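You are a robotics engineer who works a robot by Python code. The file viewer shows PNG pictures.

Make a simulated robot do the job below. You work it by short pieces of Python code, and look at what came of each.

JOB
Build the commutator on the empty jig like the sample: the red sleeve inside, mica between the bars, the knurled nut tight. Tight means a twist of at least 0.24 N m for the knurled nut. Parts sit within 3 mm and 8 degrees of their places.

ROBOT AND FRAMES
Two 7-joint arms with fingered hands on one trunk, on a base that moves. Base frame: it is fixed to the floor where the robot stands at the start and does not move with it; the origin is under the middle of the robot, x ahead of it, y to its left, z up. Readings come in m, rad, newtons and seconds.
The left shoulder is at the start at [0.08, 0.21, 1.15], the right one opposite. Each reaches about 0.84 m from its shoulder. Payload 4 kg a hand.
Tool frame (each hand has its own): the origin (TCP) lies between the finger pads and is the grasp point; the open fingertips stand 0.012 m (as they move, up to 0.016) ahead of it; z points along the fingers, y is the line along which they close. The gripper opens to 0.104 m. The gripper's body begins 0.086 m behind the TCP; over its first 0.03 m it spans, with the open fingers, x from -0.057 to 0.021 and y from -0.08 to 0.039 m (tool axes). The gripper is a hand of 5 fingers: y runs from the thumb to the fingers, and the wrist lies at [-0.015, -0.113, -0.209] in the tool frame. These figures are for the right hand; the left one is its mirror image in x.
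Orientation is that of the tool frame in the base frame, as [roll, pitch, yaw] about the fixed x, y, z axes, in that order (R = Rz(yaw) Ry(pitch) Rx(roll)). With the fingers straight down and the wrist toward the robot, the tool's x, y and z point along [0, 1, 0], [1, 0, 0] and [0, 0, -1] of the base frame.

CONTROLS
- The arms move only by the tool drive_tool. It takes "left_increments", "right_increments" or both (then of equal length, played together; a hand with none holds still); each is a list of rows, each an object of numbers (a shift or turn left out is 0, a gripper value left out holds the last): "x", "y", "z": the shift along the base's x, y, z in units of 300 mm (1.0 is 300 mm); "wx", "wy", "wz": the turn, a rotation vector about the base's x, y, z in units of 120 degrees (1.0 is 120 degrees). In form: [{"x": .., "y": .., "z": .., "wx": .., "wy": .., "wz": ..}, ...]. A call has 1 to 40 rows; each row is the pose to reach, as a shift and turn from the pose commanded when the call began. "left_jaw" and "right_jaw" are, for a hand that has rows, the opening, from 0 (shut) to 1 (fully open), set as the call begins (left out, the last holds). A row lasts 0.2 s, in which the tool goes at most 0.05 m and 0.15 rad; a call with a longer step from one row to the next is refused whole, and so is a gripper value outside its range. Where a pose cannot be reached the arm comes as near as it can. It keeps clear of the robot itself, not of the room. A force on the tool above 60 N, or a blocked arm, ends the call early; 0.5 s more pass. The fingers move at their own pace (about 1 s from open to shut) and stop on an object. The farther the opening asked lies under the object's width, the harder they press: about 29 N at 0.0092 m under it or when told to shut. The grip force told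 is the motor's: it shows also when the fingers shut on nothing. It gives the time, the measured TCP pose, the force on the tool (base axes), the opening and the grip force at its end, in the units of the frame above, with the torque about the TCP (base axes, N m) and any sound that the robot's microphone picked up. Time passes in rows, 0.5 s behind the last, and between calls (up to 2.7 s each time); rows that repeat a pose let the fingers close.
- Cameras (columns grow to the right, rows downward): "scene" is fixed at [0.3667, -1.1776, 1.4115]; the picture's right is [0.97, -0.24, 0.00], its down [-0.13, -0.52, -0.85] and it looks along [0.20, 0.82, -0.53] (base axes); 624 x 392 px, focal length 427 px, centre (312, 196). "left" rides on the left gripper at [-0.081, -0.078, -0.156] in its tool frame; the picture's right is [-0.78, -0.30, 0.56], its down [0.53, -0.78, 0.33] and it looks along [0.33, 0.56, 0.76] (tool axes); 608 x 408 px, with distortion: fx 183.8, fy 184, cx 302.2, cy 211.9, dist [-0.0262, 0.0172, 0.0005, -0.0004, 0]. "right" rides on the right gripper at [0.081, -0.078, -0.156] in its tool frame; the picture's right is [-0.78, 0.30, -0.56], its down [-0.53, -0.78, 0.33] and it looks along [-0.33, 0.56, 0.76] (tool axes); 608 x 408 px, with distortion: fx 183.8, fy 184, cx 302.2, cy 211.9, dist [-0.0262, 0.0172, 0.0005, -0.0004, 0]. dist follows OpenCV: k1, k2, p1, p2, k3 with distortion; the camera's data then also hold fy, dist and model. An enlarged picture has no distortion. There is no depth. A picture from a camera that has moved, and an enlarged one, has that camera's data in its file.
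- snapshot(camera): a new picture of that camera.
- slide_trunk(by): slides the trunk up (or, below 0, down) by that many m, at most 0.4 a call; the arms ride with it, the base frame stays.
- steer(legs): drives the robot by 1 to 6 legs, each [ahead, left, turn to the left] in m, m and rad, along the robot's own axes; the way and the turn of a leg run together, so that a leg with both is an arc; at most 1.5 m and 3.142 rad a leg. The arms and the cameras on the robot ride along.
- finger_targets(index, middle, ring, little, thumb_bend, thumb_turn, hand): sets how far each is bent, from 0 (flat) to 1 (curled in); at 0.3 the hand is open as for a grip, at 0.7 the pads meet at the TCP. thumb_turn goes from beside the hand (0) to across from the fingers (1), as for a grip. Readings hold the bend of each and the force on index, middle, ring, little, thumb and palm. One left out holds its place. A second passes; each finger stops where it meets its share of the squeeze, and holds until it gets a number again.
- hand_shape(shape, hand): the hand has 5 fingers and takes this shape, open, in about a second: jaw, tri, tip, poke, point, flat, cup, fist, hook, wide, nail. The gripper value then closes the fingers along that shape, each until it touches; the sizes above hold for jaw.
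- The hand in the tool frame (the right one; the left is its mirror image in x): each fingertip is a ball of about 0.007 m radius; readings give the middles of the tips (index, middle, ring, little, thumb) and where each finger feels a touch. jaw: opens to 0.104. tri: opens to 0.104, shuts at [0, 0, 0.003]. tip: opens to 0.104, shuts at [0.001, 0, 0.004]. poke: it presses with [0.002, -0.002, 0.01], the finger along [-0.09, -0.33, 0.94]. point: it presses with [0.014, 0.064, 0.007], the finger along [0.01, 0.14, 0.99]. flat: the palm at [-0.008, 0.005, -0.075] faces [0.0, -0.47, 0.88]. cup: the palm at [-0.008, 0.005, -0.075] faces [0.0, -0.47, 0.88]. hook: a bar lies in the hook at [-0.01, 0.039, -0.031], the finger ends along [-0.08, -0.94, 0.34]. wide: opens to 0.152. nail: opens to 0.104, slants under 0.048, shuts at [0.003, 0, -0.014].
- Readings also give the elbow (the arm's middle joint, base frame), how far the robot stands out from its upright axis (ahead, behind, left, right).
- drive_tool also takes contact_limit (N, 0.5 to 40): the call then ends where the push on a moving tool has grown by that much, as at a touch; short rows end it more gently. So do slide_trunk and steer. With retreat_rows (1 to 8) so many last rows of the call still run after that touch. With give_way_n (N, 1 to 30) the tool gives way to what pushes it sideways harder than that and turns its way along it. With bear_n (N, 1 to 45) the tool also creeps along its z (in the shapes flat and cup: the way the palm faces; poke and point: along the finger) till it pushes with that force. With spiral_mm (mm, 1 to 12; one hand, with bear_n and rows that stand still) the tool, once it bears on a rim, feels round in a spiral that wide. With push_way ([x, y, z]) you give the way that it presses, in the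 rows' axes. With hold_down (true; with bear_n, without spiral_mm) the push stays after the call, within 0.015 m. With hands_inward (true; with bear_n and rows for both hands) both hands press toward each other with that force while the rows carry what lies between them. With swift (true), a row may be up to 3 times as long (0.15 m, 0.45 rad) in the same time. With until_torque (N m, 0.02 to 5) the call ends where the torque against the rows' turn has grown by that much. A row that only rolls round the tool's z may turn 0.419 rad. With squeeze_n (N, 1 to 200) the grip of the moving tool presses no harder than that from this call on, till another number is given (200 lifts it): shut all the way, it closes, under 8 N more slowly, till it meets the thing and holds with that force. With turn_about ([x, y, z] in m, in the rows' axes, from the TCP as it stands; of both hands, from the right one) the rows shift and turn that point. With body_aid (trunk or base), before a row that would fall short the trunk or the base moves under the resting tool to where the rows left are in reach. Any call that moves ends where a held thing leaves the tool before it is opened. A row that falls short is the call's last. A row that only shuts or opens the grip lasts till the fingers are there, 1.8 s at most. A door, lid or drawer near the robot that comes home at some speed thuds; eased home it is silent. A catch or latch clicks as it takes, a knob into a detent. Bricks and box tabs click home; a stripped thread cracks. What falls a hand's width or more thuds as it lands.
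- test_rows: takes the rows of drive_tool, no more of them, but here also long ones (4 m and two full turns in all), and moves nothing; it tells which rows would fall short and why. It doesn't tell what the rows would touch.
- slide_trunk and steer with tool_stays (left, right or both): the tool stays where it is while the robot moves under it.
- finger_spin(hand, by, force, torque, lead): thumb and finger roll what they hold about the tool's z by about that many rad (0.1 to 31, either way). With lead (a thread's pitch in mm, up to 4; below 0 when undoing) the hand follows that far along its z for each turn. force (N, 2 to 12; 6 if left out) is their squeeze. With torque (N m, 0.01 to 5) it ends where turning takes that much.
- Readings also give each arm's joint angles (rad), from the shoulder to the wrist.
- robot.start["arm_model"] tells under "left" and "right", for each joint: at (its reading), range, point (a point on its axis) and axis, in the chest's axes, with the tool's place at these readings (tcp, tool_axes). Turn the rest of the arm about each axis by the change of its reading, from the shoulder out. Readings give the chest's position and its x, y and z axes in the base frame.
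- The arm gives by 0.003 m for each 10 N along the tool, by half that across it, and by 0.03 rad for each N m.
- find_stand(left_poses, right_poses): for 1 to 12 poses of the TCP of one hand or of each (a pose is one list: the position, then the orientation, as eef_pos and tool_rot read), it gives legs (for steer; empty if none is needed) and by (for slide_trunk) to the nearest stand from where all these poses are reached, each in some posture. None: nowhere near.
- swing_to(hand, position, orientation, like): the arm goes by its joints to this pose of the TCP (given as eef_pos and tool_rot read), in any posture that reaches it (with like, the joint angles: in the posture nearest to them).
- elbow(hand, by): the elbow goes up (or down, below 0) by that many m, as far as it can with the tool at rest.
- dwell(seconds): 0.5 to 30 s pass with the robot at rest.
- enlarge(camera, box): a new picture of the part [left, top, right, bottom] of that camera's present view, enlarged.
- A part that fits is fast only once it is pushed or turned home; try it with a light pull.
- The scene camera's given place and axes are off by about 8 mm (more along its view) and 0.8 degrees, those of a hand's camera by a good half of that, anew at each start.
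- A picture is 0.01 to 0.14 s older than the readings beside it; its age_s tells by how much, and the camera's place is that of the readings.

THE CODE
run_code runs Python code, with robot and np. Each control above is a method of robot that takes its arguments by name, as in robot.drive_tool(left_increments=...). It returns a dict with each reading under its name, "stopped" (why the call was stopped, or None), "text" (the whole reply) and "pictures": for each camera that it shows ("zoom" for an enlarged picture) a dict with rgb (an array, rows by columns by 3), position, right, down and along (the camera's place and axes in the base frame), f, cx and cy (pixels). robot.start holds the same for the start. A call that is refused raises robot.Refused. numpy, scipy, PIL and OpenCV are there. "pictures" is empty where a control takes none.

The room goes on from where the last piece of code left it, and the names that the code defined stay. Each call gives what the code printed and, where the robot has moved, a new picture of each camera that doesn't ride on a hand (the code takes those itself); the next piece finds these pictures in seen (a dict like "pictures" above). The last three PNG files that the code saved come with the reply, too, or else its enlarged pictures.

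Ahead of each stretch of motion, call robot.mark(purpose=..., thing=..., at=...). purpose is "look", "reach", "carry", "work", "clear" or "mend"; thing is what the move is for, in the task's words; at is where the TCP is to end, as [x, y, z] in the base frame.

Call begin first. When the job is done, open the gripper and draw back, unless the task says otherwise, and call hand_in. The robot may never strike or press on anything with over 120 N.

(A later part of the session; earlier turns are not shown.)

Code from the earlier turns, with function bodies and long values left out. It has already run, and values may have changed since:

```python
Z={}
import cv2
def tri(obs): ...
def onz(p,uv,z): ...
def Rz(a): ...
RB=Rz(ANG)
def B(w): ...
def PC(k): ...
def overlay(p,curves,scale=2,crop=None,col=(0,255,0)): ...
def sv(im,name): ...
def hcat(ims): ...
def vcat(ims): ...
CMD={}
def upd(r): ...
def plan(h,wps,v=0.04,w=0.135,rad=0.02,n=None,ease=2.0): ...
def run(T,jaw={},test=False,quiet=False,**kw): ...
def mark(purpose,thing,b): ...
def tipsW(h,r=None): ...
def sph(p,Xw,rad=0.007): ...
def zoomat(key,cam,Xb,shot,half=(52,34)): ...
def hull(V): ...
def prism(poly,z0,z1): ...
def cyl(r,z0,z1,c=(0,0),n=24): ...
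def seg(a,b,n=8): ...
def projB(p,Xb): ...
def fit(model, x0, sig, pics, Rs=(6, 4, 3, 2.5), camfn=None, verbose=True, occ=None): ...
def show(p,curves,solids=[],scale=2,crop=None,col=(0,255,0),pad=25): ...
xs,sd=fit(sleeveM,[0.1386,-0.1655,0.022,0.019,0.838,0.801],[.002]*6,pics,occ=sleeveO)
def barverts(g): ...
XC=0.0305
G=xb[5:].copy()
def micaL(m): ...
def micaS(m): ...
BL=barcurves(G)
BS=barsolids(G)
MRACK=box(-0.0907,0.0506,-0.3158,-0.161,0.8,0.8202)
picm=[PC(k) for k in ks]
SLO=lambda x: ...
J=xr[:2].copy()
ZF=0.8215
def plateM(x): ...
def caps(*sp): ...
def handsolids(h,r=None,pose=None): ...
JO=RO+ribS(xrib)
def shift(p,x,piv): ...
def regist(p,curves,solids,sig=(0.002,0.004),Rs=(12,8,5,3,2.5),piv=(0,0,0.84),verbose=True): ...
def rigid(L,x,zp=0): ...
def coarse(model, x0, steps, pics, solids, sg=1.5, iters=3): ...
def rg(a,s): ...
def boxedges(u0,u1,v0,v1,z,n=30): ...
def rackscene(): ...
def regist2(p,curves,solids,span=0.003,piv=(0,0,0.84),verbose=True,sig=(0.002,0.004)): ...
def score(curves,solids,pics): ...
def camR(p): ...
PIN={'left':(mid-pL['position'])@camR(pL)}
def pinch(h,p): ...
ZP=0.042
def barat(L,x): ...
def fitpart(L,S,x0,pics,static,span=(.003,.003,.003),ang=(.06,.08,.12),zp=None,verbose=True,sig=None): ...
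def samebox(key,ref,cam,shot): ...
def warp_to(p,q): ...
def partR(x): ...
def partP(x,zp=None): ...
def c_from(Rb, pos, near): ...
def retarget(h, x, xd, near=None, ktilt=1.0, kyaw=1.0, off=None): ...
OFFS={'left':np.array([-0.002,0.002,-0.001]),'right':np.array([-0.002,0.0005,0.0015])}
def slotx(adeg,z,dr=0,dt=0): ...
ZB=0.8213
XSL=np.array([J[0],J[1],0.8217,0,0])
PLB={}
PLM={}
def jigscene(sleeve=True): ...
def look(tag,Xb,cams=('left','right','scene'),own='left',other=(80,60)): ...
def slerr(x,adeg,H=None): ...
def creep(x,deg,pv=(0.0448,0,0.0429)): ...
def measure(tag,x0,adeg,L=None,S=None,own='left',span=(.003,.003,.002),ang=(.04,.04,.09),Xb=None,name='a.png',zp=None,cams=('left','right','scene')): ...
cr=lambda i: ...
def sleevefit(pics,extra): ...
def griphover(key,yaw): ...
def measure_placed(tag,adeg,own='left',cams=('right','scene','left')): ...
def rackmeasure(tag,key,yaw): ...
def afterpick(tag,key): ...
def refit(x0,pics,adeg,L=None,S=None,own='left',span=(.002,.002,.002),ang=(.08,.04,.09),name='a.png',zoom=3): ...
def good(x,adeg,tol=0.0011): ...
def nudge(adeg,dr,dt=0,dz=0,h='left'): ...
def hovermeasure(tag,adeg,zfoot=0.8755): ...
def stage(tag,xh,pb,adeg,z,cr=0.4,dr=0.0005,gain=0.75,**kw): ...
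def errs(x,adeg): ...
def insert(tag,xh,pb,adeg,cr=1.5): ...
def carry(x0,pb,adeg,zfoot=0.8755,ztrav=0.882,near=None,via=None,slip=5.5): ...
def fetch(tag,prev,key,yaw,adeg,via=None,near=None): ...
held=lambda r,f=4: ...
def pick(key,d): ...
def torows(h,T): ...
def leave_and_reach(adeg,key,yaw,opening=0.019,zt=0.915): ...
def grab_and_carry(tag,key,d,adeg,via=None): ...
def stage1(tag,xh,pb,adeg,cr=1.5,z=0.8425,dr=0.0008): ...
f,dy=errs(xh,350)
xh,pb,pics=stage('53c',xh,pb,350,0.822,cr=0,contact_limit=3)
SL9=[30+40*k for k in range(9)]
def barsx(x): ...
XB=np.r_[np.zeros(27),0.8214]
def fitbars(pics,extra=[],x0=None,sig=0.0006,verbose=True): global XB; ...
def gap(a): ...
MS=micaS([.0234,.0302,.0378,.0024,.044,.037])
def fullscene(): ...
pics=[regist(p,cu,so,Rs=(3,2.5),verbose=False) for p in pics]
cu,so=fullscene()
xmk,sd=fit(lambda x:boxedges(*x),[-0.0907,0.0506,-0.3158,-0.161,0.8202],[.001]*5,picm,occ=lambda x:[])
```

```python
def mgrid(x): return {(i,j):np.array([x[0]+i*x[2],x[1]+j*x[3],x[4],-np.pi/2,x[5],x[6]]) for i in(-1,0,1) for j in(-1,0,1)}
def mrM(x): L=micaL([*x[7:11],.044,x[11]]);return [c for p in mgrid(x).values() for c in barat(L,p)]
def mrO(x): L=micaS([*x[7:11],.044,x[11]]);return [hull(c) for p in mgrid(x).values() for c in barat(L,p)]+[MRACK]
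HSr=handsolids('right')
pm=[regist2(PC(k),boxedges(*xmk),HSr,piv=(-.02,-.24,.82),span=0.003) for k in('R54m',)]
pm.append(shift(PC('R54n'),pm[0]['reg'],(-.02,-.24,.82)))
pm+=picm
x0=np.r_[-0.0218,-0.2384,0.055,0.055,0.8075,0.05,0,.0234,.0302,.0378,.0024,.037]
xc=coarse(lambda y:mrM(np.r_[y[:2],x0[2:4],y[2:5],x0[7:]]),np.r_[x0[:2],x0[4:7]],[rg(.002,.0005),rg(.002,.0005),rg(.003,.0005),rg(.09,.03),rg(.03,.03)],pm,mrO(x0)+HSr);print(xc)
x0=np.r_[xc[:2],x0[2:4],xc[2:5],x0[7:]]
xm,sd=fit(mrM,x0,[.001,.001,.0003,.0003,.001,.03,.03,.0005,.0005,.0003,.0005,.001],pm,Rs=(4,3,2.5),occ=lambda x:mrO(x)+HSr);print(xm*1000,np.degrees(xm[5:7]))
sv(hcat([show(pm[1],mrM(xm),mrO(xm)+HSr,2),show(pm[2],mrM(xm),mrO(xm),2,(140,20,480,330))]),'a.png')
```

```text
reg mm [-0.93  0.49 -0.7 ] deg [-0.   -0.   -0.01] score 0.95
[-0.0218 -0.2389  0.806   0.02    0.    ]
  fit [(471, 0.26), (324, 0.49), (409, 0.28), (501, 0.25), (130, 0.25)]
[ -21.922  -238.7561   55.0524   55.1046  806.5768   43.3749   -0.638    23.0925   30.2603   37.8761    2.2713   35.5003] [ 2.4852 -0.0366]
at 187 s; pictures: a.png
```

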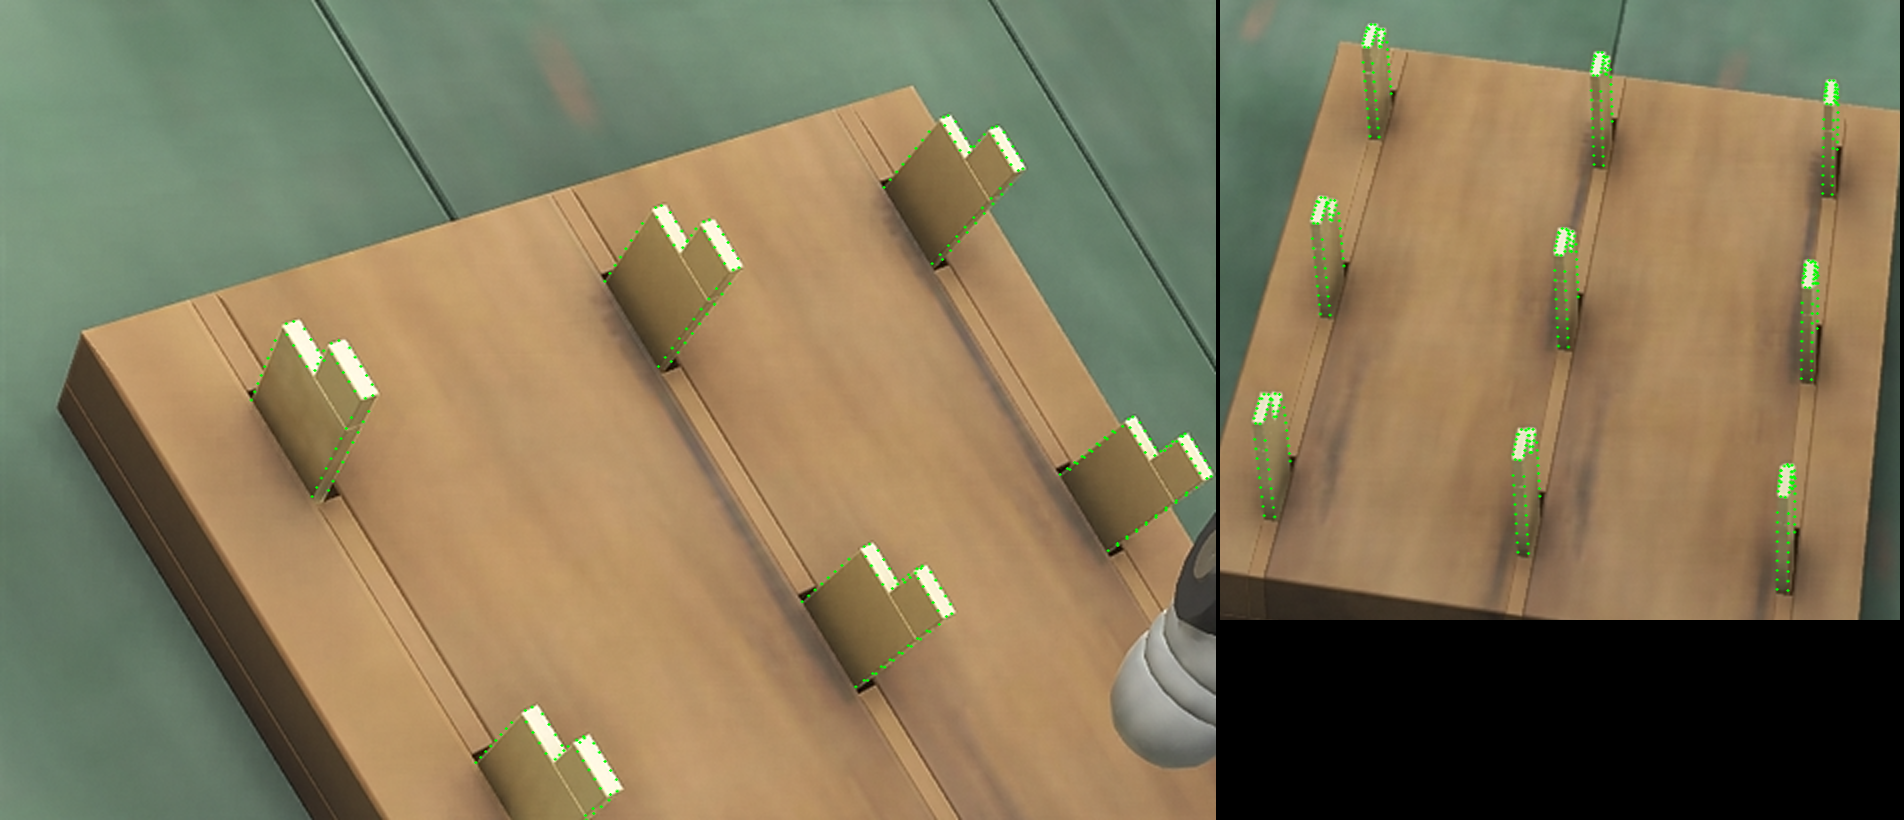

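```python
MG=np.array([*xm[7:11],.044,xm[11]]);ML=micaL(MG);MS=micaS(MG);MICA=mgrid(xm);MIN=set(MICA)
def mrackscene():
    return [c for k in MIN for c in barat(ML,MICA[k])]+boxedges(*xmk,n=40),[hull(c) for k in MIN for c in barat(MS,MICA[k])]+[MRACK]
MGP=np.array([0.034,0,0.0395])
def mgrip(key): return barat([MGP[None]],MICA[key])[0][0]
PR={0:np.array([-0.0022,0.002,-0.002])}
gp=mgrip((1,1));hv=np.r_[gp-PR[0]+[0,0,0.016],0,0,0];print(gp)
mark('reach','mica',hv-[0,0,0.016,0,0,0])
r=upd(robot.hand_shape(shape='tip',hand='right'))
T=plan('right',[[hv[0],hv[1],0.895,0],hv],v=0.03,rad=0.02);T=np.vstack([T,T[-1:]])
r=run({'right':T},jaw={'right':0.014});print(r['right_fingertips'])
zoomat('R55','right',gp+[0,0,0.01],'R55',(52,38));zoomat('R55w','right',gp,'R55',(110,80));zoomat('S55','scene',gp+[0,0,0.01],'S');zoomat('L55','left',gp+[0,0,0.01],'L55',(52,34))
cu,so=mrackscene();so+=handsolids('right')
pRw=regist2(PC('R55w'),cu,so,piv=gp,span=0.005);pR=shift(PC('R55'),pRw['reg'],gp);pS=regist2(PC('S55'),cu,so,piv=gp,span=0.002)
sv(overlay(pR,[sph(pR,x) for x in tipsW('right')[[0,4]]],2),'a.png')
sv(overlay(pS,[sph(pS,x) for x in tipsW('right')[[0,4]]],2),'b.png');p=PC('L55')
sv(overlay(p,[sph(p,x) for x in tipsW('right')[[0,4]]],2),'c.png')
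```

```text
[ 0.0332 -0.1872  0.8461]
t=191.0 right: at [ 0.0344 -0.1905  0.8634] yaw -0.1 | meas-cmd mm [-1.  -1.4 -0.7] rot deg [0.09 0.11 0.14] | F [-0.2 -0.4  0.4] T [-0.04  0.02  0.01] open 0.0145 grip 0.0 ff [0.1, 0.0, 0.1, 0.0, 0.0, 0.0] stopped None
    {"right joints allow a turn about the tool's z of": [0.698, -3.84]}
[[0.0007, 0.0138, 0.004], [-0.0081, -0.0044, -0.0464], [-0.0247, -0.0074, -0.0552], [-0.0357, -0.0076, -0.0615], [-0.0001, -0.0147, 0.0028]]
  reg mm [-0.34  3.25 -1.13] deg [-0.04 -0.06 -0.03] score 0.9
  reg mm [-0.03  0.28 -0.19] deg [-0.08 -0.04 -0.  ] score 0.8
at 191 s; pictures: scene, a.png, b.png, c.png
```

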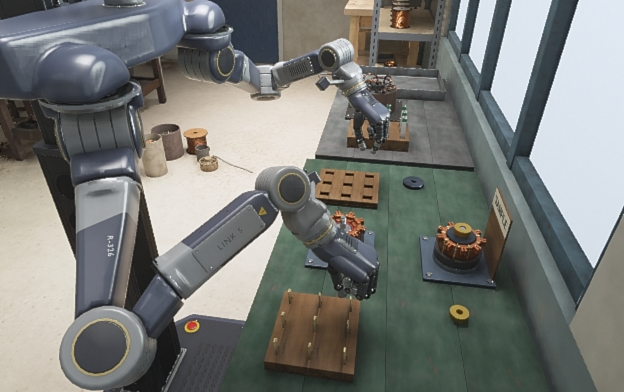

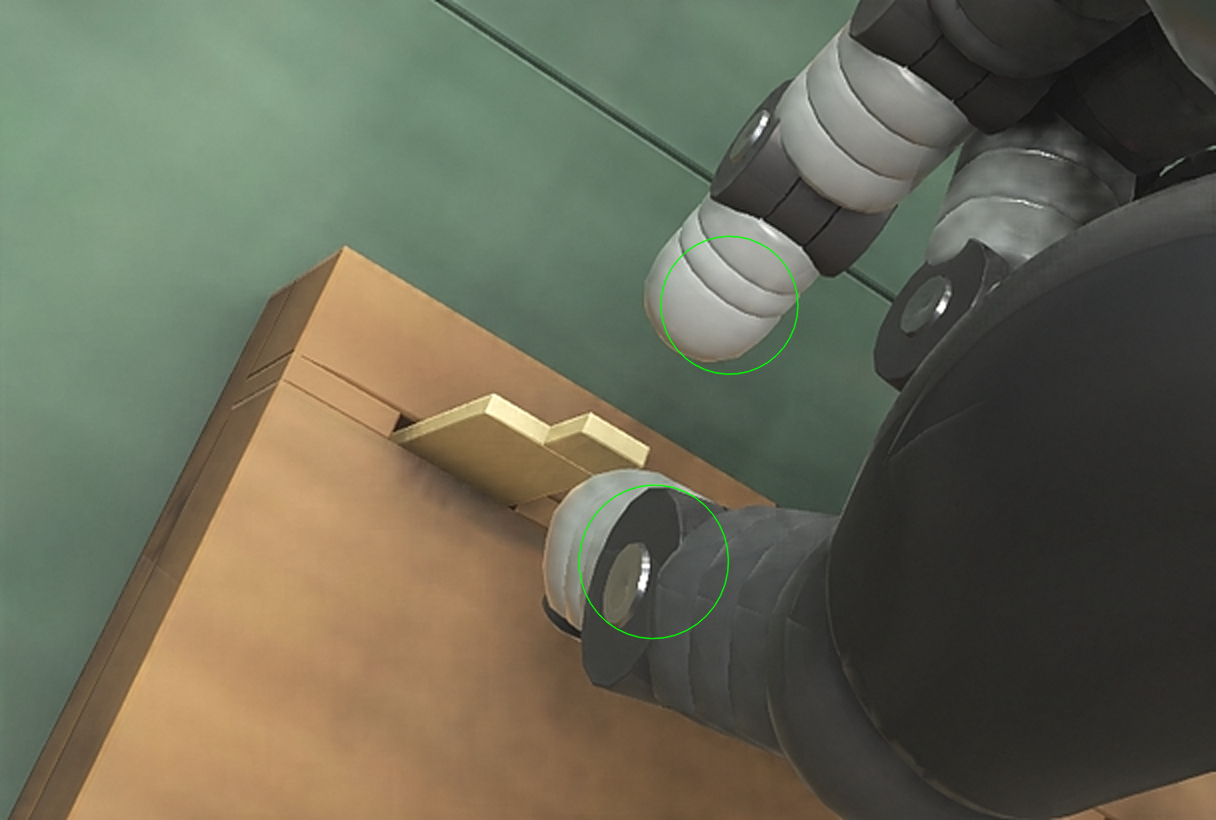

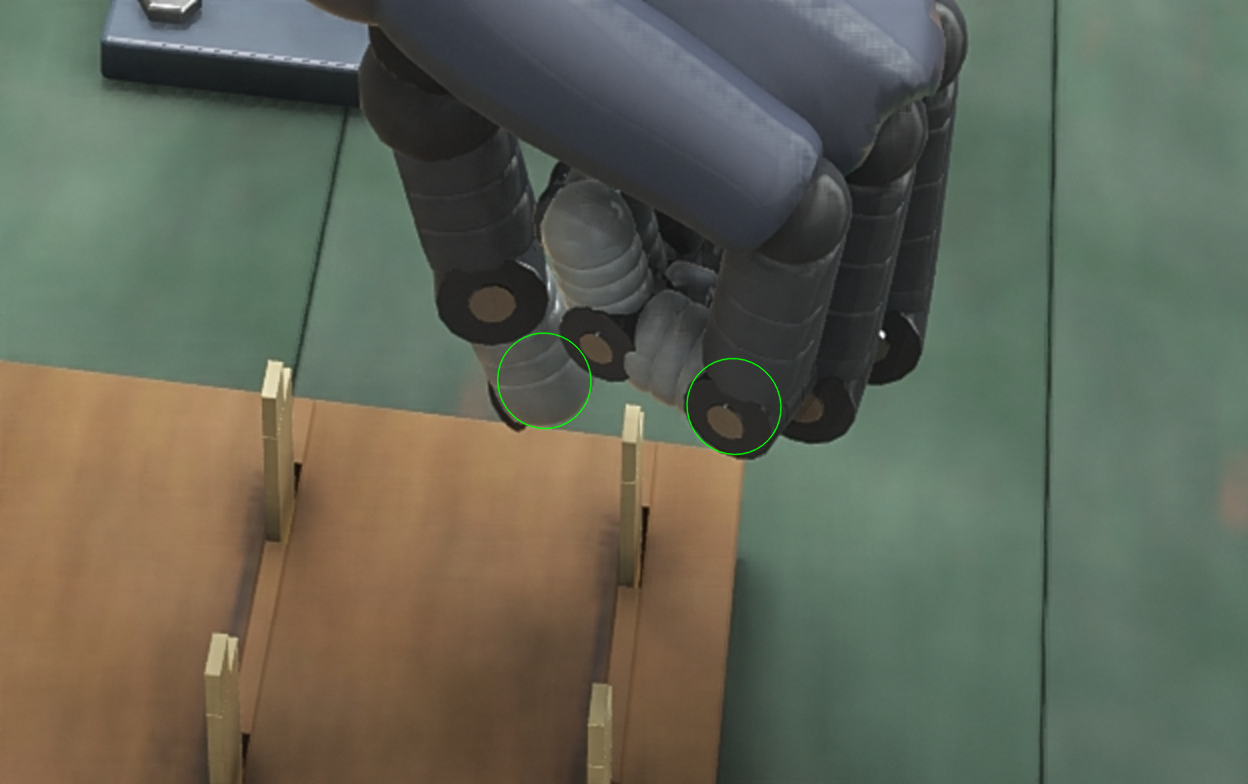

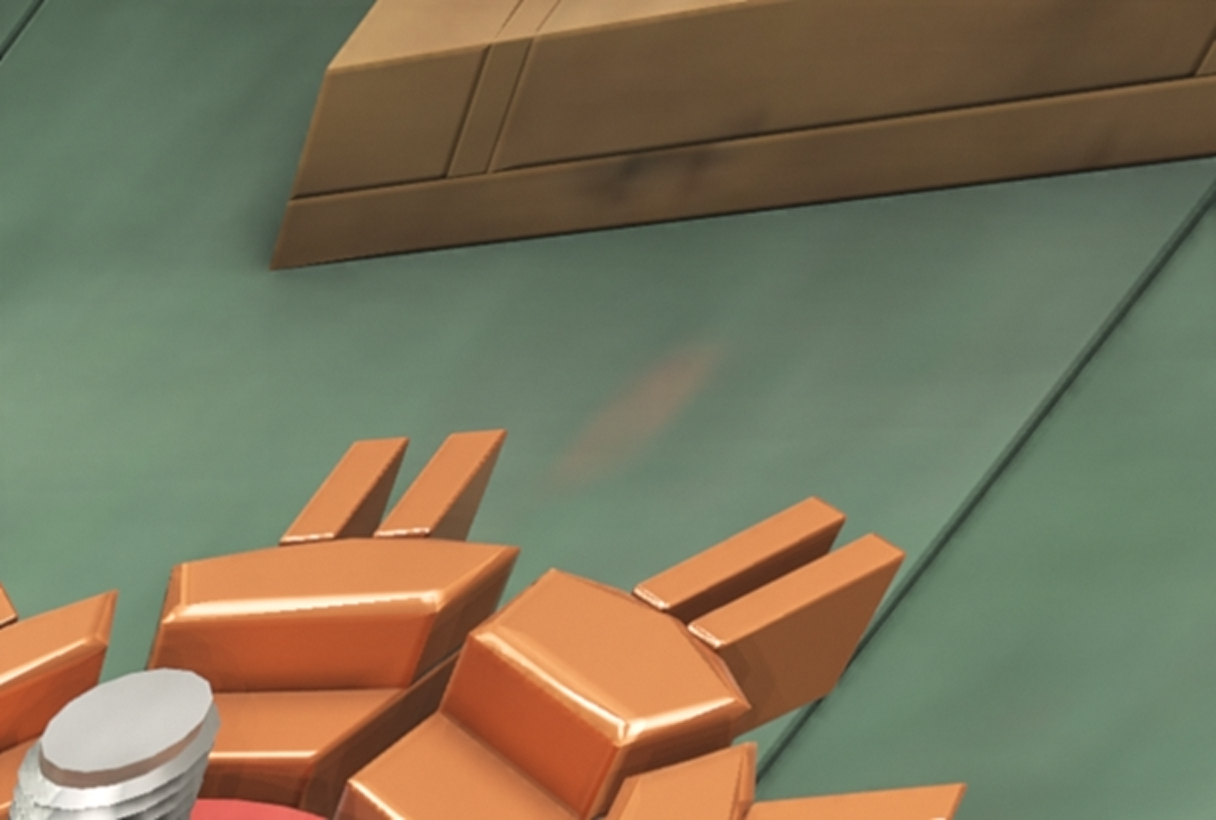

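```python
Xt,e2=tri([(pR,(627/2-.25,552/2-.25)),(pS,(540/2-.25,375/2-.25))]);Xi=onz(pR,(711/2-.25,295/2-.25),Xt[2]-0.0008)
print(B(Xt),e2,B(Xi),CMD['right'])
mid=(Xi+Xt)/2+RB@np.array([0.00045,0,0]);PIN['right']=(mid-pR['position'])@camR(pR);print(PIN,B(mid)-CMD['right'][:3])
d=gp-pinch('right',pR);print(d*1000)
c=CMD['right'].copy()
T=plan('right',[[c[0]+d[0],c[1]+d[1],c[2]-0.004],c[:3]+d],v=0.009,rad=0.002);T=np.vstack([T,T[-1:]])
r=run({'right':T})
def mrackmeasure(tag,key,name='b.png'):
    gp=mgrip(key);zoomat('R'+tag,'right',gp,'R'+tag,(110,80));cu,so=mrackscene();so=so+handsolids('right')
    p=regist2(PC('R'+tag),cu,so,piv=gp,span=0.005);d=gp-pinch('right',p);print('  to go mm',(d*1000).round(1),'pinch-cmd',((pinch('right',p)-CMD['right'][:3])*1000).round(1))
    if name:sv(show(p,cu,so,1.5),name)
    return d,p
d,p=mrackmeasure('56',(1,1))
zoomat('R56z','right',gp,'R56',(52,38));zoomat('S56','scene',gp,'S');sv(hcat([overlay(Z['R56z'],[],2,(150,60,480,350)),overlay(Z['S56'],[],2.5,(170,80,470,320))]),'a.png')
```

```text
[ 0.0193 -0.1883  0.8595] [np.float64(0.3), np.float64(0.3)] [ 0.0484 -0.1879  0.8587] [ 0.0354 -0.1892  0.8641  0.      0.      0.    ]
{'left': array([0.0066, 0.0367, 0.193 ]), 'right': array([-0.0056,  0.0324,  0.1935])} [-0.0011  0.0011 -0.005 ]
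[ -1.0583   0.9493 -13.0051]
t=192.1 right: at [ 0.0339 -0.1879  0.8519] yaw -0.2 | meas-cmd mm [-0.4  0.3  0.8] rot deg [0.21 0.11 0.2 ] | F [ 0.1 -0.6  0.3] T [ 0.04 -0.   -0.02] open 0.0145 grip 0.0 ff [0.1, 0.0, 0.0, 0.0, 0.0, 0.1] stopped None
    {"right joints allow a turn about the tool's z of": [0.698, -3.84]}
  reg mm [-0.3   2.83 -0.9 ] deg [-0.03 -0.07  0.08] score 0.89
  to go mm [-0.6 -0.6 -0.2] pinch-cmd [-0.5  1.6 -4.8]
at 192 s; pictures: scene, b.png, a.png
```

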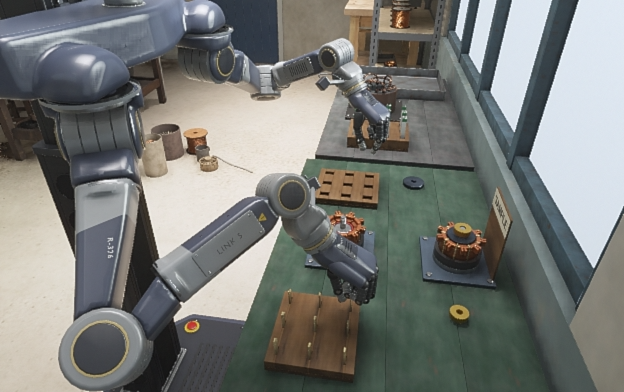

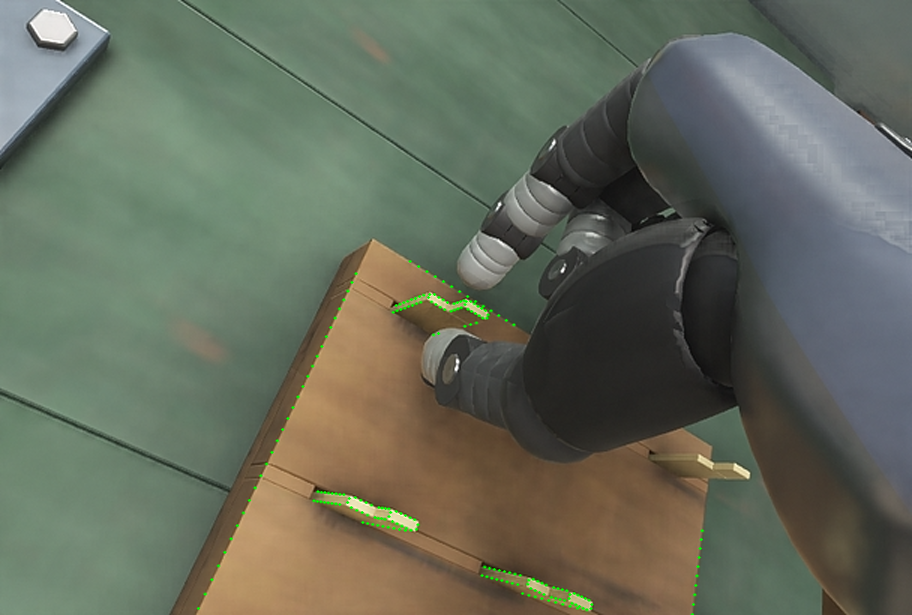

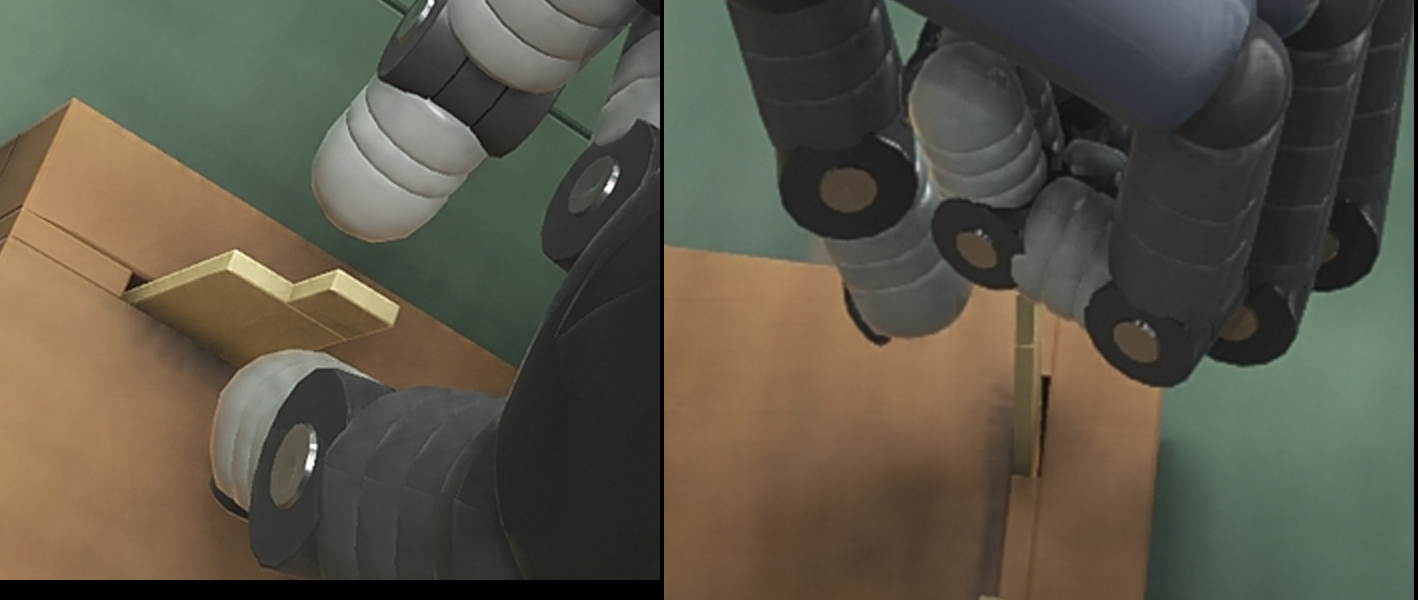

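```python
r=run({'right':CMD['right'][None]},jaw={'right':0.0},squeeze_n=5);print(r['right_fingertips'])
MIN.discard((1,1))
zoomat('R57','right',gp,'R57',(110,80));zoomat('R57z','right',gp,'R57',(52,38));zoomat('S57','scene',gp,'S')
cu,so=mrackscene();so+=handsolids('right');x0=MICA[1,1].copy();sb=so+[hull(c) for c in barat(MS,x0)]
pRw=regist2(PC('R57'),cu,sb,piv=gp,span=0.005);pics=[shift(PC('R57z'),pRw['reg'],gp),regist2(PC('S57'),cu,sb,piv=gp,span=0.002)]
xk=fitpart(ML,MS,x0,pics,so,span=(.002,.002,.002),ang=(.1,.06,.06));print((xk-x0)[:3]*1000,(pinch('right',pics[0])-partP(xk))@partR(xk)+[XC,0,ZP])
sb=so+[hull(c) for c in barat(MS,xk)]
sv(hcat([show(p,barat(ML,xk),sb,3,'auto',pad=60) for p in pics]),'a.png')
```

```text
t=193.2 right: at [ 0.034  -0.1879  0.8523] yaw -0.2 | meas-cmd mm [-0.3  0.3  1.2] rot deg [0.09 0.11 0.2 ] | F [ 0.1 -0.2  0.4] T [-0.02  0.02  0.  ] open 0.0001 grip 5.4 ff [4.4, 0.0, 0.0, 0.0, 4.1, 0.1] stopped None
    {'left_mean force': [0.07, 0.19, -0.03], 'right_mean force': [0.08, 0.11, 0.29], 'right_touch': [[0.0023, 0.0007, 0.0039], None, None, None, [0.0006, -0.0014, 0.0037]], "right joints allow a turn about the tool's z of": [0.698, -3.84]}
[[0.0015, 0.006, 0.0038], [-0.0091, -0.0041, -0.0504], [-0.0251, -0.0078, -0.057], [-0.0356, -0.0082, -0.0643], [-0.0002, -0.0072, 0.0025]]
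  reg mm [-0.36  2.95 -0.6 ] deg [-0.01 -0.04  0.1 ] score 0.9
  reg mm [-0.04  0.17 -0.14] deg [-0.06 -0.03 -0.02] score 0.81
  part [ 0.0345 -0.1837  0.8058] yaw -91.9 tilt rad/tan 2.0 -2.5 sd [0.28 0.33 0.58] [1.  0.8 1. ] score [np.float64(0.83), np.float64(0.83)]
[ 1.4058 -0.0426 -0.7609] [ 0.0332 -0.0006  0.0411]
at 193 s; pictures: scene, a.png
```

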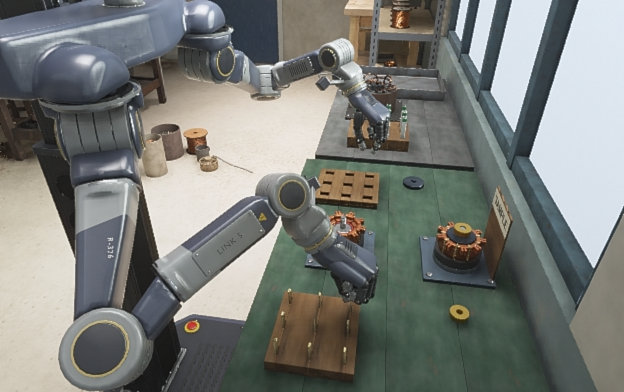

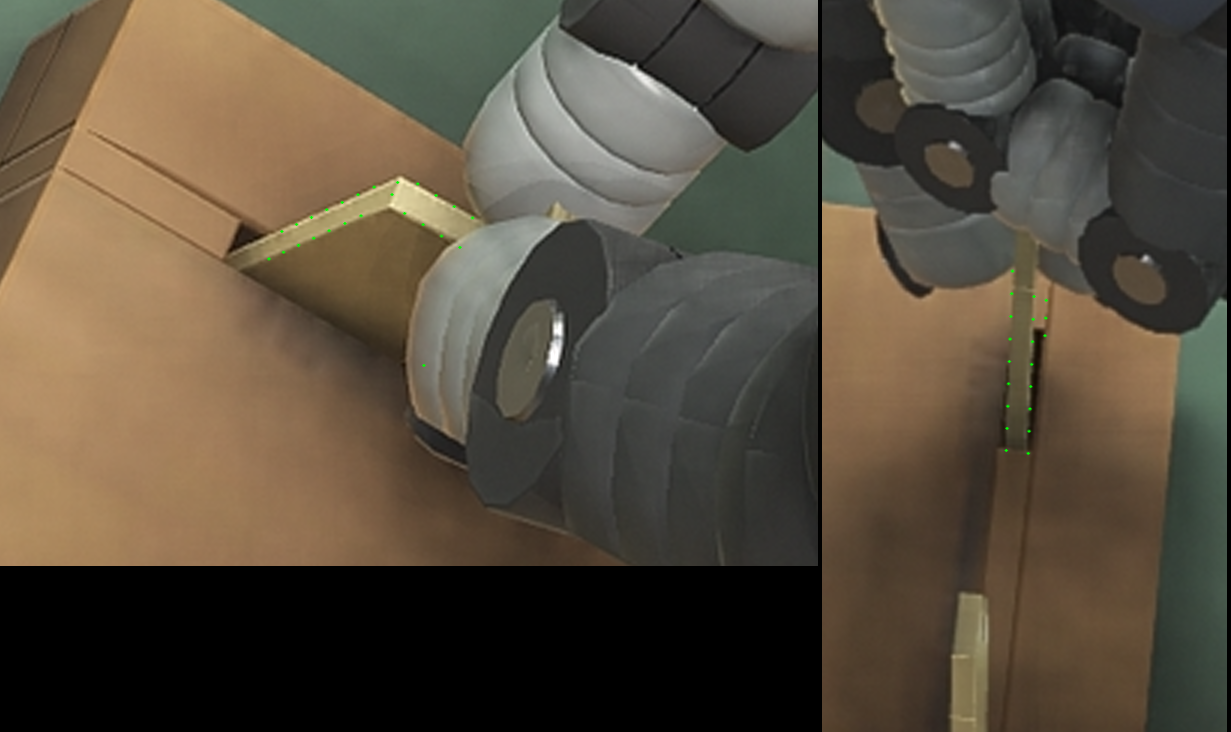

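```python
def mslot(a,z,dr=0.0003):
    m,w,an=gap(a);x=slotx(a,z,dr=dr,dt=m);x[3]+=an*0.7;return x
def mcarry(x0,adeg,zfoot=0.877,ztrav=0.883,near=None,via=None):
    c=CMD['right'].copy()
    e=retarget('right',x0,mslot(adeg,zfoot),near=near)
    zt=e[2]+ztrav-zfoot;z1=c[2]+0.062
    wp=[[c[0],c[1],c[2]+0.021],[c[0],c[1],min(z1,zt),c[3]+np.clip((e[3]-c[3])*0.3,-.3,.3)]]+([[*via,zt,c[3]+(e[3]-c[3])*.8,*e[4:]]] if via is not None else [])+[[e[0],e[1],zt,*e[3:]],e]
    T=plan('right',wp,v=0.03,w=0.145,rad=[0.005,0.012]+([0.03] if via is not None else [])+[min(0.012,zt-e[2])])
    s=c.copy();s[2]+=0.004;T=np.vstack([s[None],T,T[-1:]])
    tr=run({'right':T},test=True)
    if tr!=['every row is in reach']:print(tr);return None
    mark('carry','mica',e-[0,0,zfoot-0.839,0,0,0])
    return run({'right':T})
OFFS['right']=np.array([-0.0008,0.0016,-0.0012])
x0=MICA[1,1].copy();x0[0]+=0.0012;x0[4]=0.02
r=mcarry(x0,250)
ks=[]
for cm in('left','right','scene'):
    k=cm[0].upper()+'58';zoomat(k,cm,[-0.01,-0.027,0.885],k,(52,36));ks.append(k)
for k,n in zip(ks,'abc'):sv(overlay(Z[k],[],2),n+'.png')
```

```text
t=195.7 right: at [-0.011  -0.0311  0.9227] yaw -19.3 | meas-cmd mm [0.  0.8 1.2] rot deg [-0.02 -0.32 -0.04] | F [ 0.3 -0.4  1. ] T [-0.01 -0.02  0.01] open 0.0001 grip 4.8 ff [5.2, 0.0, 0.1, 0.0, 5.2, 0.1] stopped None
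    {'right_touch': [[0.001, 0.0017, 0.0038], None, None, None, [-0.0006, -0.0006, 0.0031]], "right joints allow a turn about the tool's z of": [1.222, -4.538]}
at 196 s; pictures: scene, a.png, b.png, c.png
```

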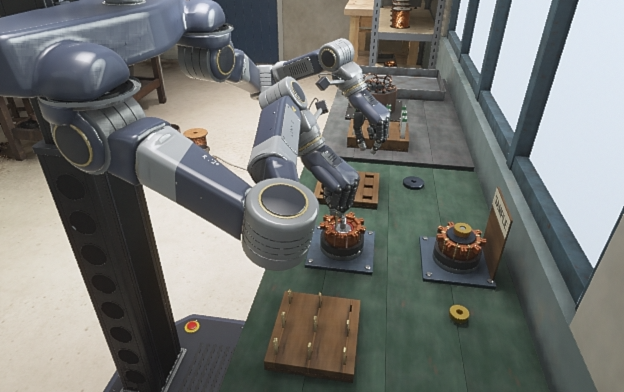

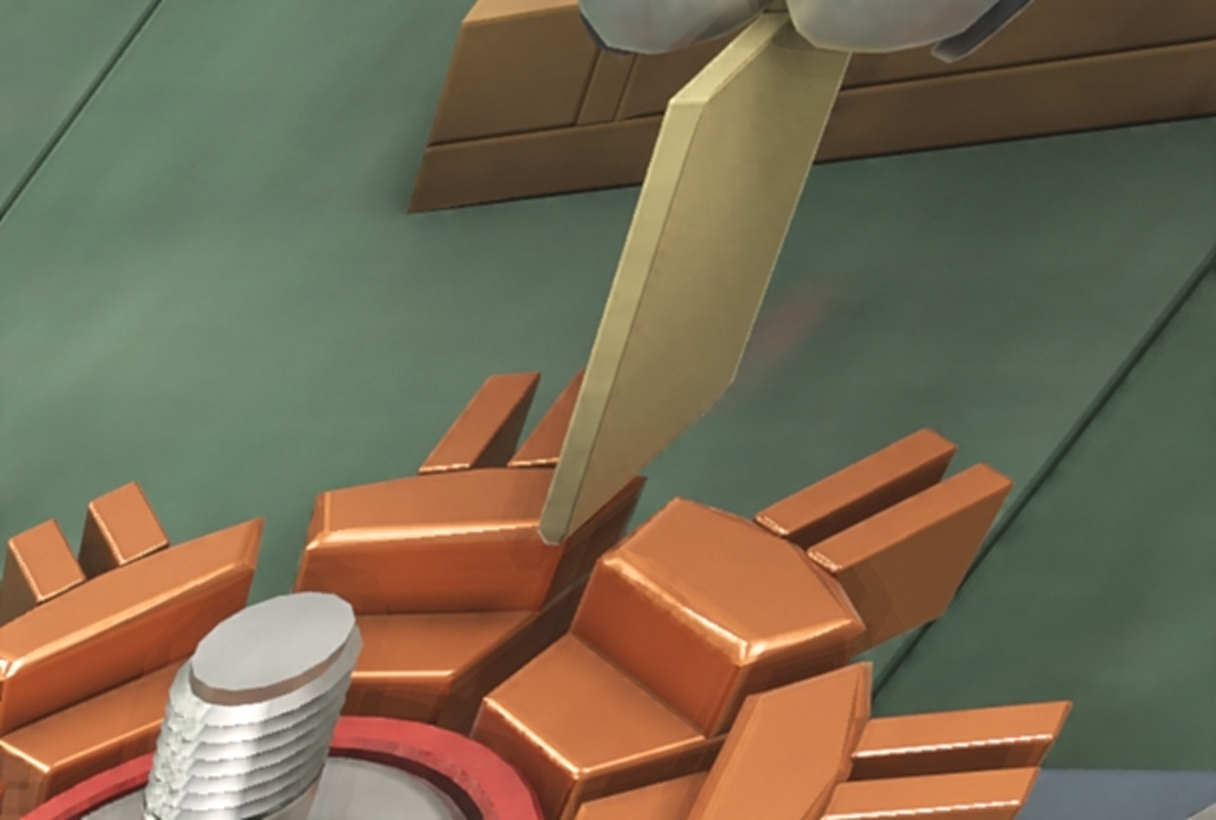

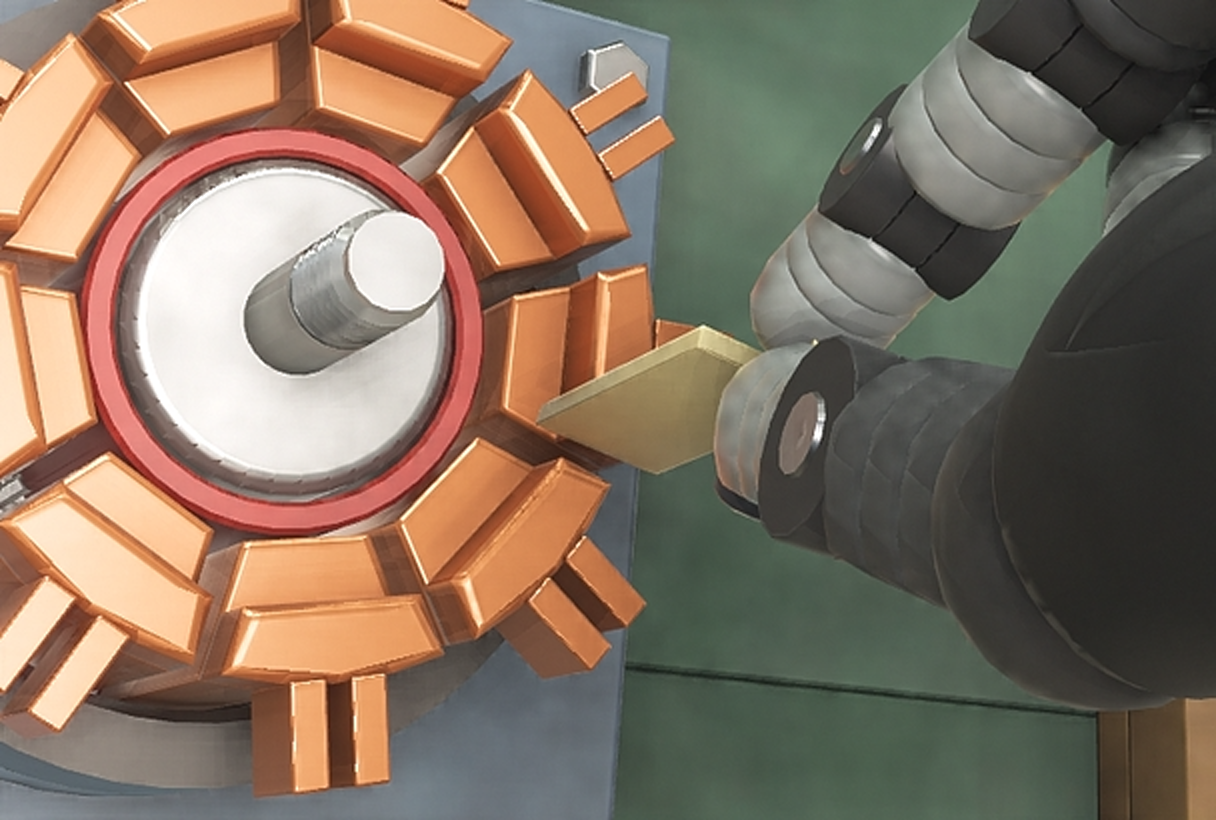

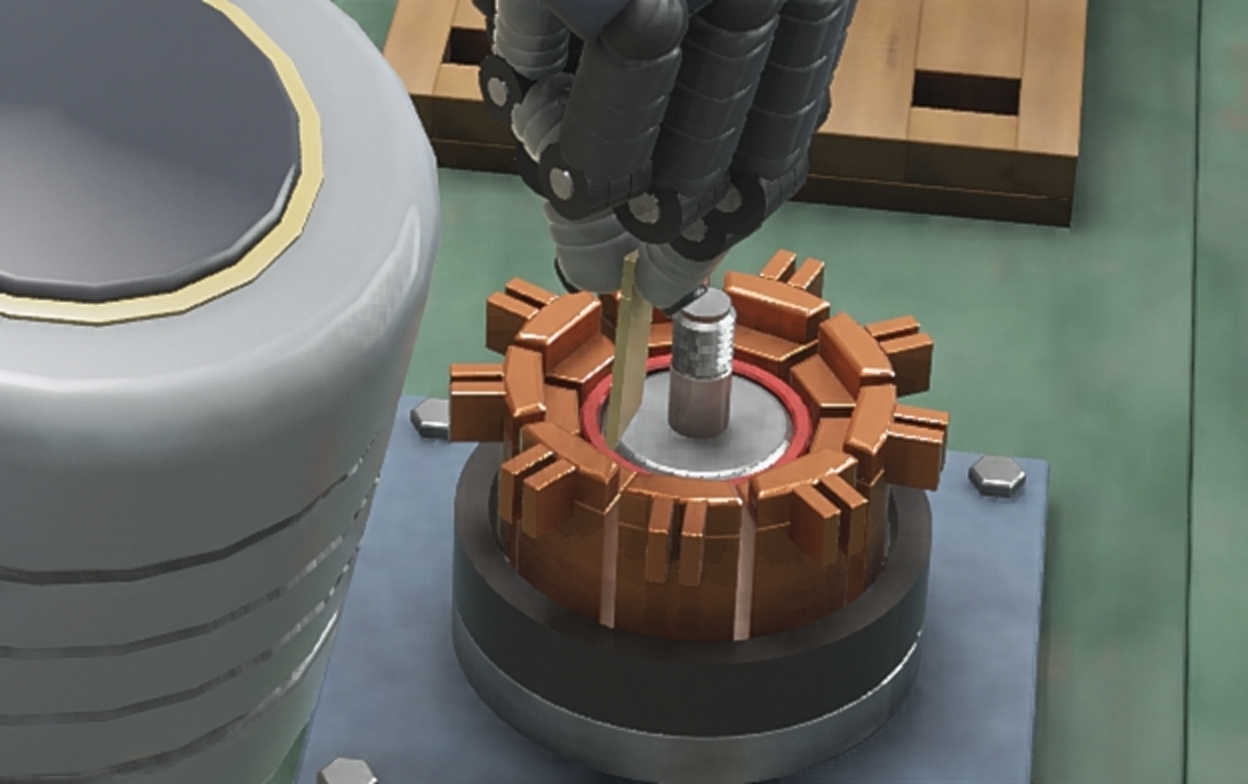

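```python
def micaL2(z0,hc,ins):
    xi,xs_,xo,t,H,Hl=MG;cs=[]
    for s in(1,-1):
        y=s*t/2
        for a,b,n in(((xi,z0+hc),(xi,Hl),16),((xo,z0+hc),(xo,H),18),((xi,Hl),(xs_,Hl),5),((xs_,Hl),(xs_,H),4),((xs_,H),(xo,H),4)):
            cs.append(seg([a[0],y,a[1]],[b[0],y,b[1]],n))
        cs.append(seg([xi+ins,s*(t/2-ins),z0],[xo-ins,s*(t/2-ins),z0],9))
    for x,z in((xi,Hl),(xs_,H),(xo,H)):cs.append(seg([x,-t/2,z],[x,t/2,z],2))
    return cs
def micaS2(z0,hc,ins):
    xi,xs_,xo,t,H,Hl=MG;R_=lambda a,b,w:[(a,-w),(b,-w),(b,w),(a,w)]
    return [np.vstack([prism(R_(xi,xo,t/2),z0+hc,Hl),prism(R_(xi+ins,xo-ins,t/2-ins),z0,z0)]),prism(R_(xs_,xo,t/2),Hl-.001,H)]
ML=micaL2(0,0.0015,0.0006);MS=micaS2(0,0.0015,0.0006)
def mlook(tag,x0,own='right',cams=('right','left','scene')):
    cu,so=fullscene();so=so+handsolids(own);sb=so+[hull(c) for c in barat(MS,x0)];pics=[]
    for cm in cams:
        k=cm[0].upper()+tag;zoomat(k,cm,[0.55*x0[0],0.55*x0[1],min(0.876,x0[2]+0.012)],k,(52,34) if cm=='scene' else (62,44) if cm==own else (66,46))
        p=regist2(PC(k),cu,sb,span=0.006 if cm==own else 0.003,piv=(x0[0],x0[1],0.87),verbose=False);s=score(cu,sb,[p])
        print('  reg',k,(p['reg'][:3]*1000).round(1),round(s,2),end=';')
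        if s>0.45:pics.append(p)
    print();return pics,so
def merr(x,a,quiet=False):
    xd=mslot(a,0,0);Rr=Rz(np.radians(a));foot=partP(x)+partR(x)@np.array([0,0,-ZP]);f=(foot-xd[:3])@Rr;t=(partP(x)-xd[:3])@Rr;dy=(np.degrees(x[3]-xd[3])+180)%360-180
    if not quiet:print(f'  gap {a}: foot dr {f[0]*1000:.2f} dt {f[1]*1000:.2f} z {f[2]:.4f} | top dr {t[0]*1000:.2f} dt {t[1]*1000:.2f} | dyaw {dy:.1f}')
    return f,t,dy
def mmeasure(tag,x0,a,span=(.003,.003,.002),ang=(.1,.06,.06),name='a.png',own='right'):
    pics,so=mlook(tag,x0,own)
    x=fitpart(ML,MS,x0,pics,so,span=span,ang=ang,sig=[.001,.001,.001,.06,.03,.03]);merr(x,a)
    sb=so+[hull(c) for c in barat(MS,x)]
    if name:
        ims=[show(p,barat(ML,x)+[c for k in((a-20)%360,(a+20)%360) for c in barat(BL,PLB[k])],sb,2.5,np.r_[np.maximum(projB(p,np.vstack(barat(ML,x))).min(0)-50,0),projB(p,np.vstack(barat(ML,x))).max(0)+60]) for p in pics]
        im=hcat(ims)
        if im.shape[1]>1950:im=cv2.resize(im,None,fx=1950/im.shape[1],fy=1950/im.shape[1],interpolation=cv2.INTER_AREA)
        sv(im,name)
    return x,pics
xh,pics=mmeasure('58',mslot(250,0.877),250)
so=fullscene()[1]+handsolids('right')
xx,sd=fit(lambda x:barat(micaL2(x[6],0.0015,0.0006),x[:6]),np.r_[xh,0],[.001,.001,.001,.06,.03,.03,.002],pics,Rs=(5,3,2.5),occ=lambda x:so+[hull(c) for c in barat(micaS2(x[6],.0015,.0006),x[:6])]);print(xx,sd)
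print('pinch in mica',(pinch('right',pics[0])-partP(xh))@partR(xh)+[XC,0,ZP],pinch('right',pics[0])-CMD['right'][:3])
```

```text
reg R58 [0.4 1.3 0.2] 0.67;  reg L58 [-0.9  1.9  0.1] 0.65;  reg S58 [ 0.1  0.9 -0.7] 0.75;
  part [-0.0099 -0.0267  0.8778] yaw 256.5 tilt rad/tan -2.6 -0.6 sd [0.11 0.25 0.23] [0.4 0.2 0.5] score [np.float64(0.93), np.float64(0.76), np.float64(0.79)]
  gap 250: foot dr -0.07 dt -1.96 z 0.8779 | top dr -0.73 dt -0.12 | dyaw 5.9
  fit [(57, 0.24), (50, 0.5), (52, 0.27)]
[-0.0099 -0.0268  0.8777  4.4758 -0.046  -0.0085  0.0001] [0.0001 0.0003 0.0005 0.0066 0.0062 0.0101 0.0005]
pinch in mica [ 0.0335 -0.0004  0.0395] [-0.0001  0.0024 -0.0041]
at 196 s; pictures: a.png
```

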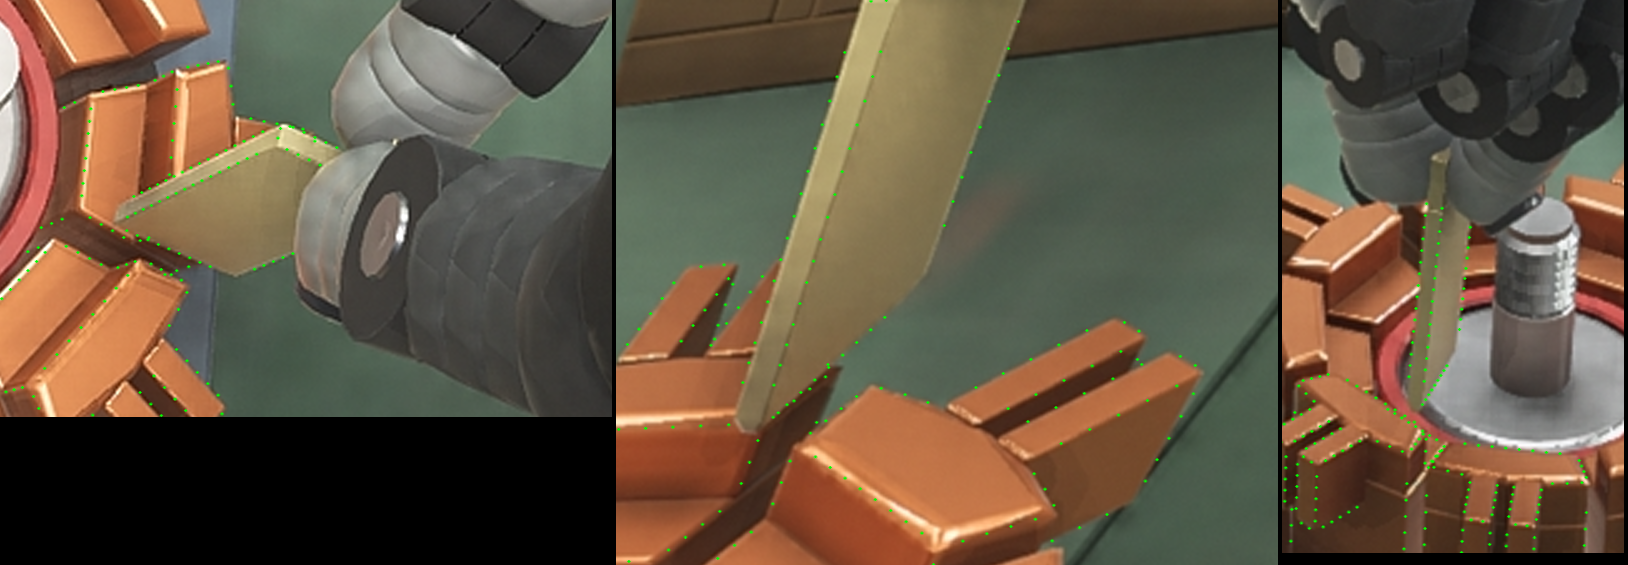

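```python
def mstep(tag,xh,a,z,gain=1.0,kang=1.0,n=2,dr=0.0003,span=(.002,.002,.002),first=None,**kw):
    xd=mslot(a,z,dr);dy=(xd[3]-xh[3]+np.pi)%(2*np.pi)-np.pi
    xa=xd.copy();xa[3]=xh[3]+kang*dy
    f,t,_=merr(xh,a,True);xa[:3]+=Rz(np.radians(a))@np.array([(f[0]-dr),f[1],0])*(1-gain)
    e=retarget('right',xh,xa,ktilt=kang);c=CMD['right'].copy()
    if first is None:T=[c+(e-c)*(k+1)/n for k in range(n)]
    else:
        m=e.copy();m[2]=c[2]-first;T=[m]+[m+(e-m)*(k+1)/n for k in range(n)]
    r=run({'right':np.array(T+[e])},**kw)
    x,pics=mmeasure(tag,xd,a,span=span,ang=(.06,.04,.04))
    print('  pinch in mica',(((pinch('right',pics[0])-partP(x))@partR(x)+[XC,0,ZP])*1000).round(1))
    return x,pics
OFFS['right']=pinch('right',pics[0])+[0,0,0.0035]-CMD['right'][:3]
xh,pics=mstep('59',xh,250,0.872)
```

```text
t=196.7 right: at [-0.0111 -0.0314  0.9169] yaw -25.1 | meas-cmd mm [0.4 1.3 1.3] rot deg [-0.03  0.06 -0.04] | F [-0.2 -1.6 -0.1] T [-0.03  0.01 -0.03] open 0.0001 grip 5.3 ff [5.1, 0.0, 0.0, 0.0, 5.1, 0.1] stopped None
    {'right_touch': [[0.001, 0.0019, 0.0044], None, None, None, [0.0002, 0.0003, 0.0044]], "right joints allow a turn about the tool's z of": [1.047, -4.712]}
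  reg R59 [-0.6  1.9 -0.4] 0.66;  reg L59 [-0.9  1.9 -0. ] 0.65;  reg S59 [ 0.1  1.2 -0.9] 0.73;
  part [-0.0094 -0.0284  0.8716] yaw 249.1 tilt rad/tan -4.6 -1.4 sd [0.12 0.25 0.23] [0.5 0.3 0.4] score [np.float64(0.84), np.float64(0.69), np.float64(0.21)]
  gap 250: foot dr 1.71 dt -2.48 z 0.8717 | top dr 0.72 dt 0.93 | dyaw -1.5
  pinch in mica [33.6 -0.5 39.7]
at 197 s; pictures: scene, a.png
```

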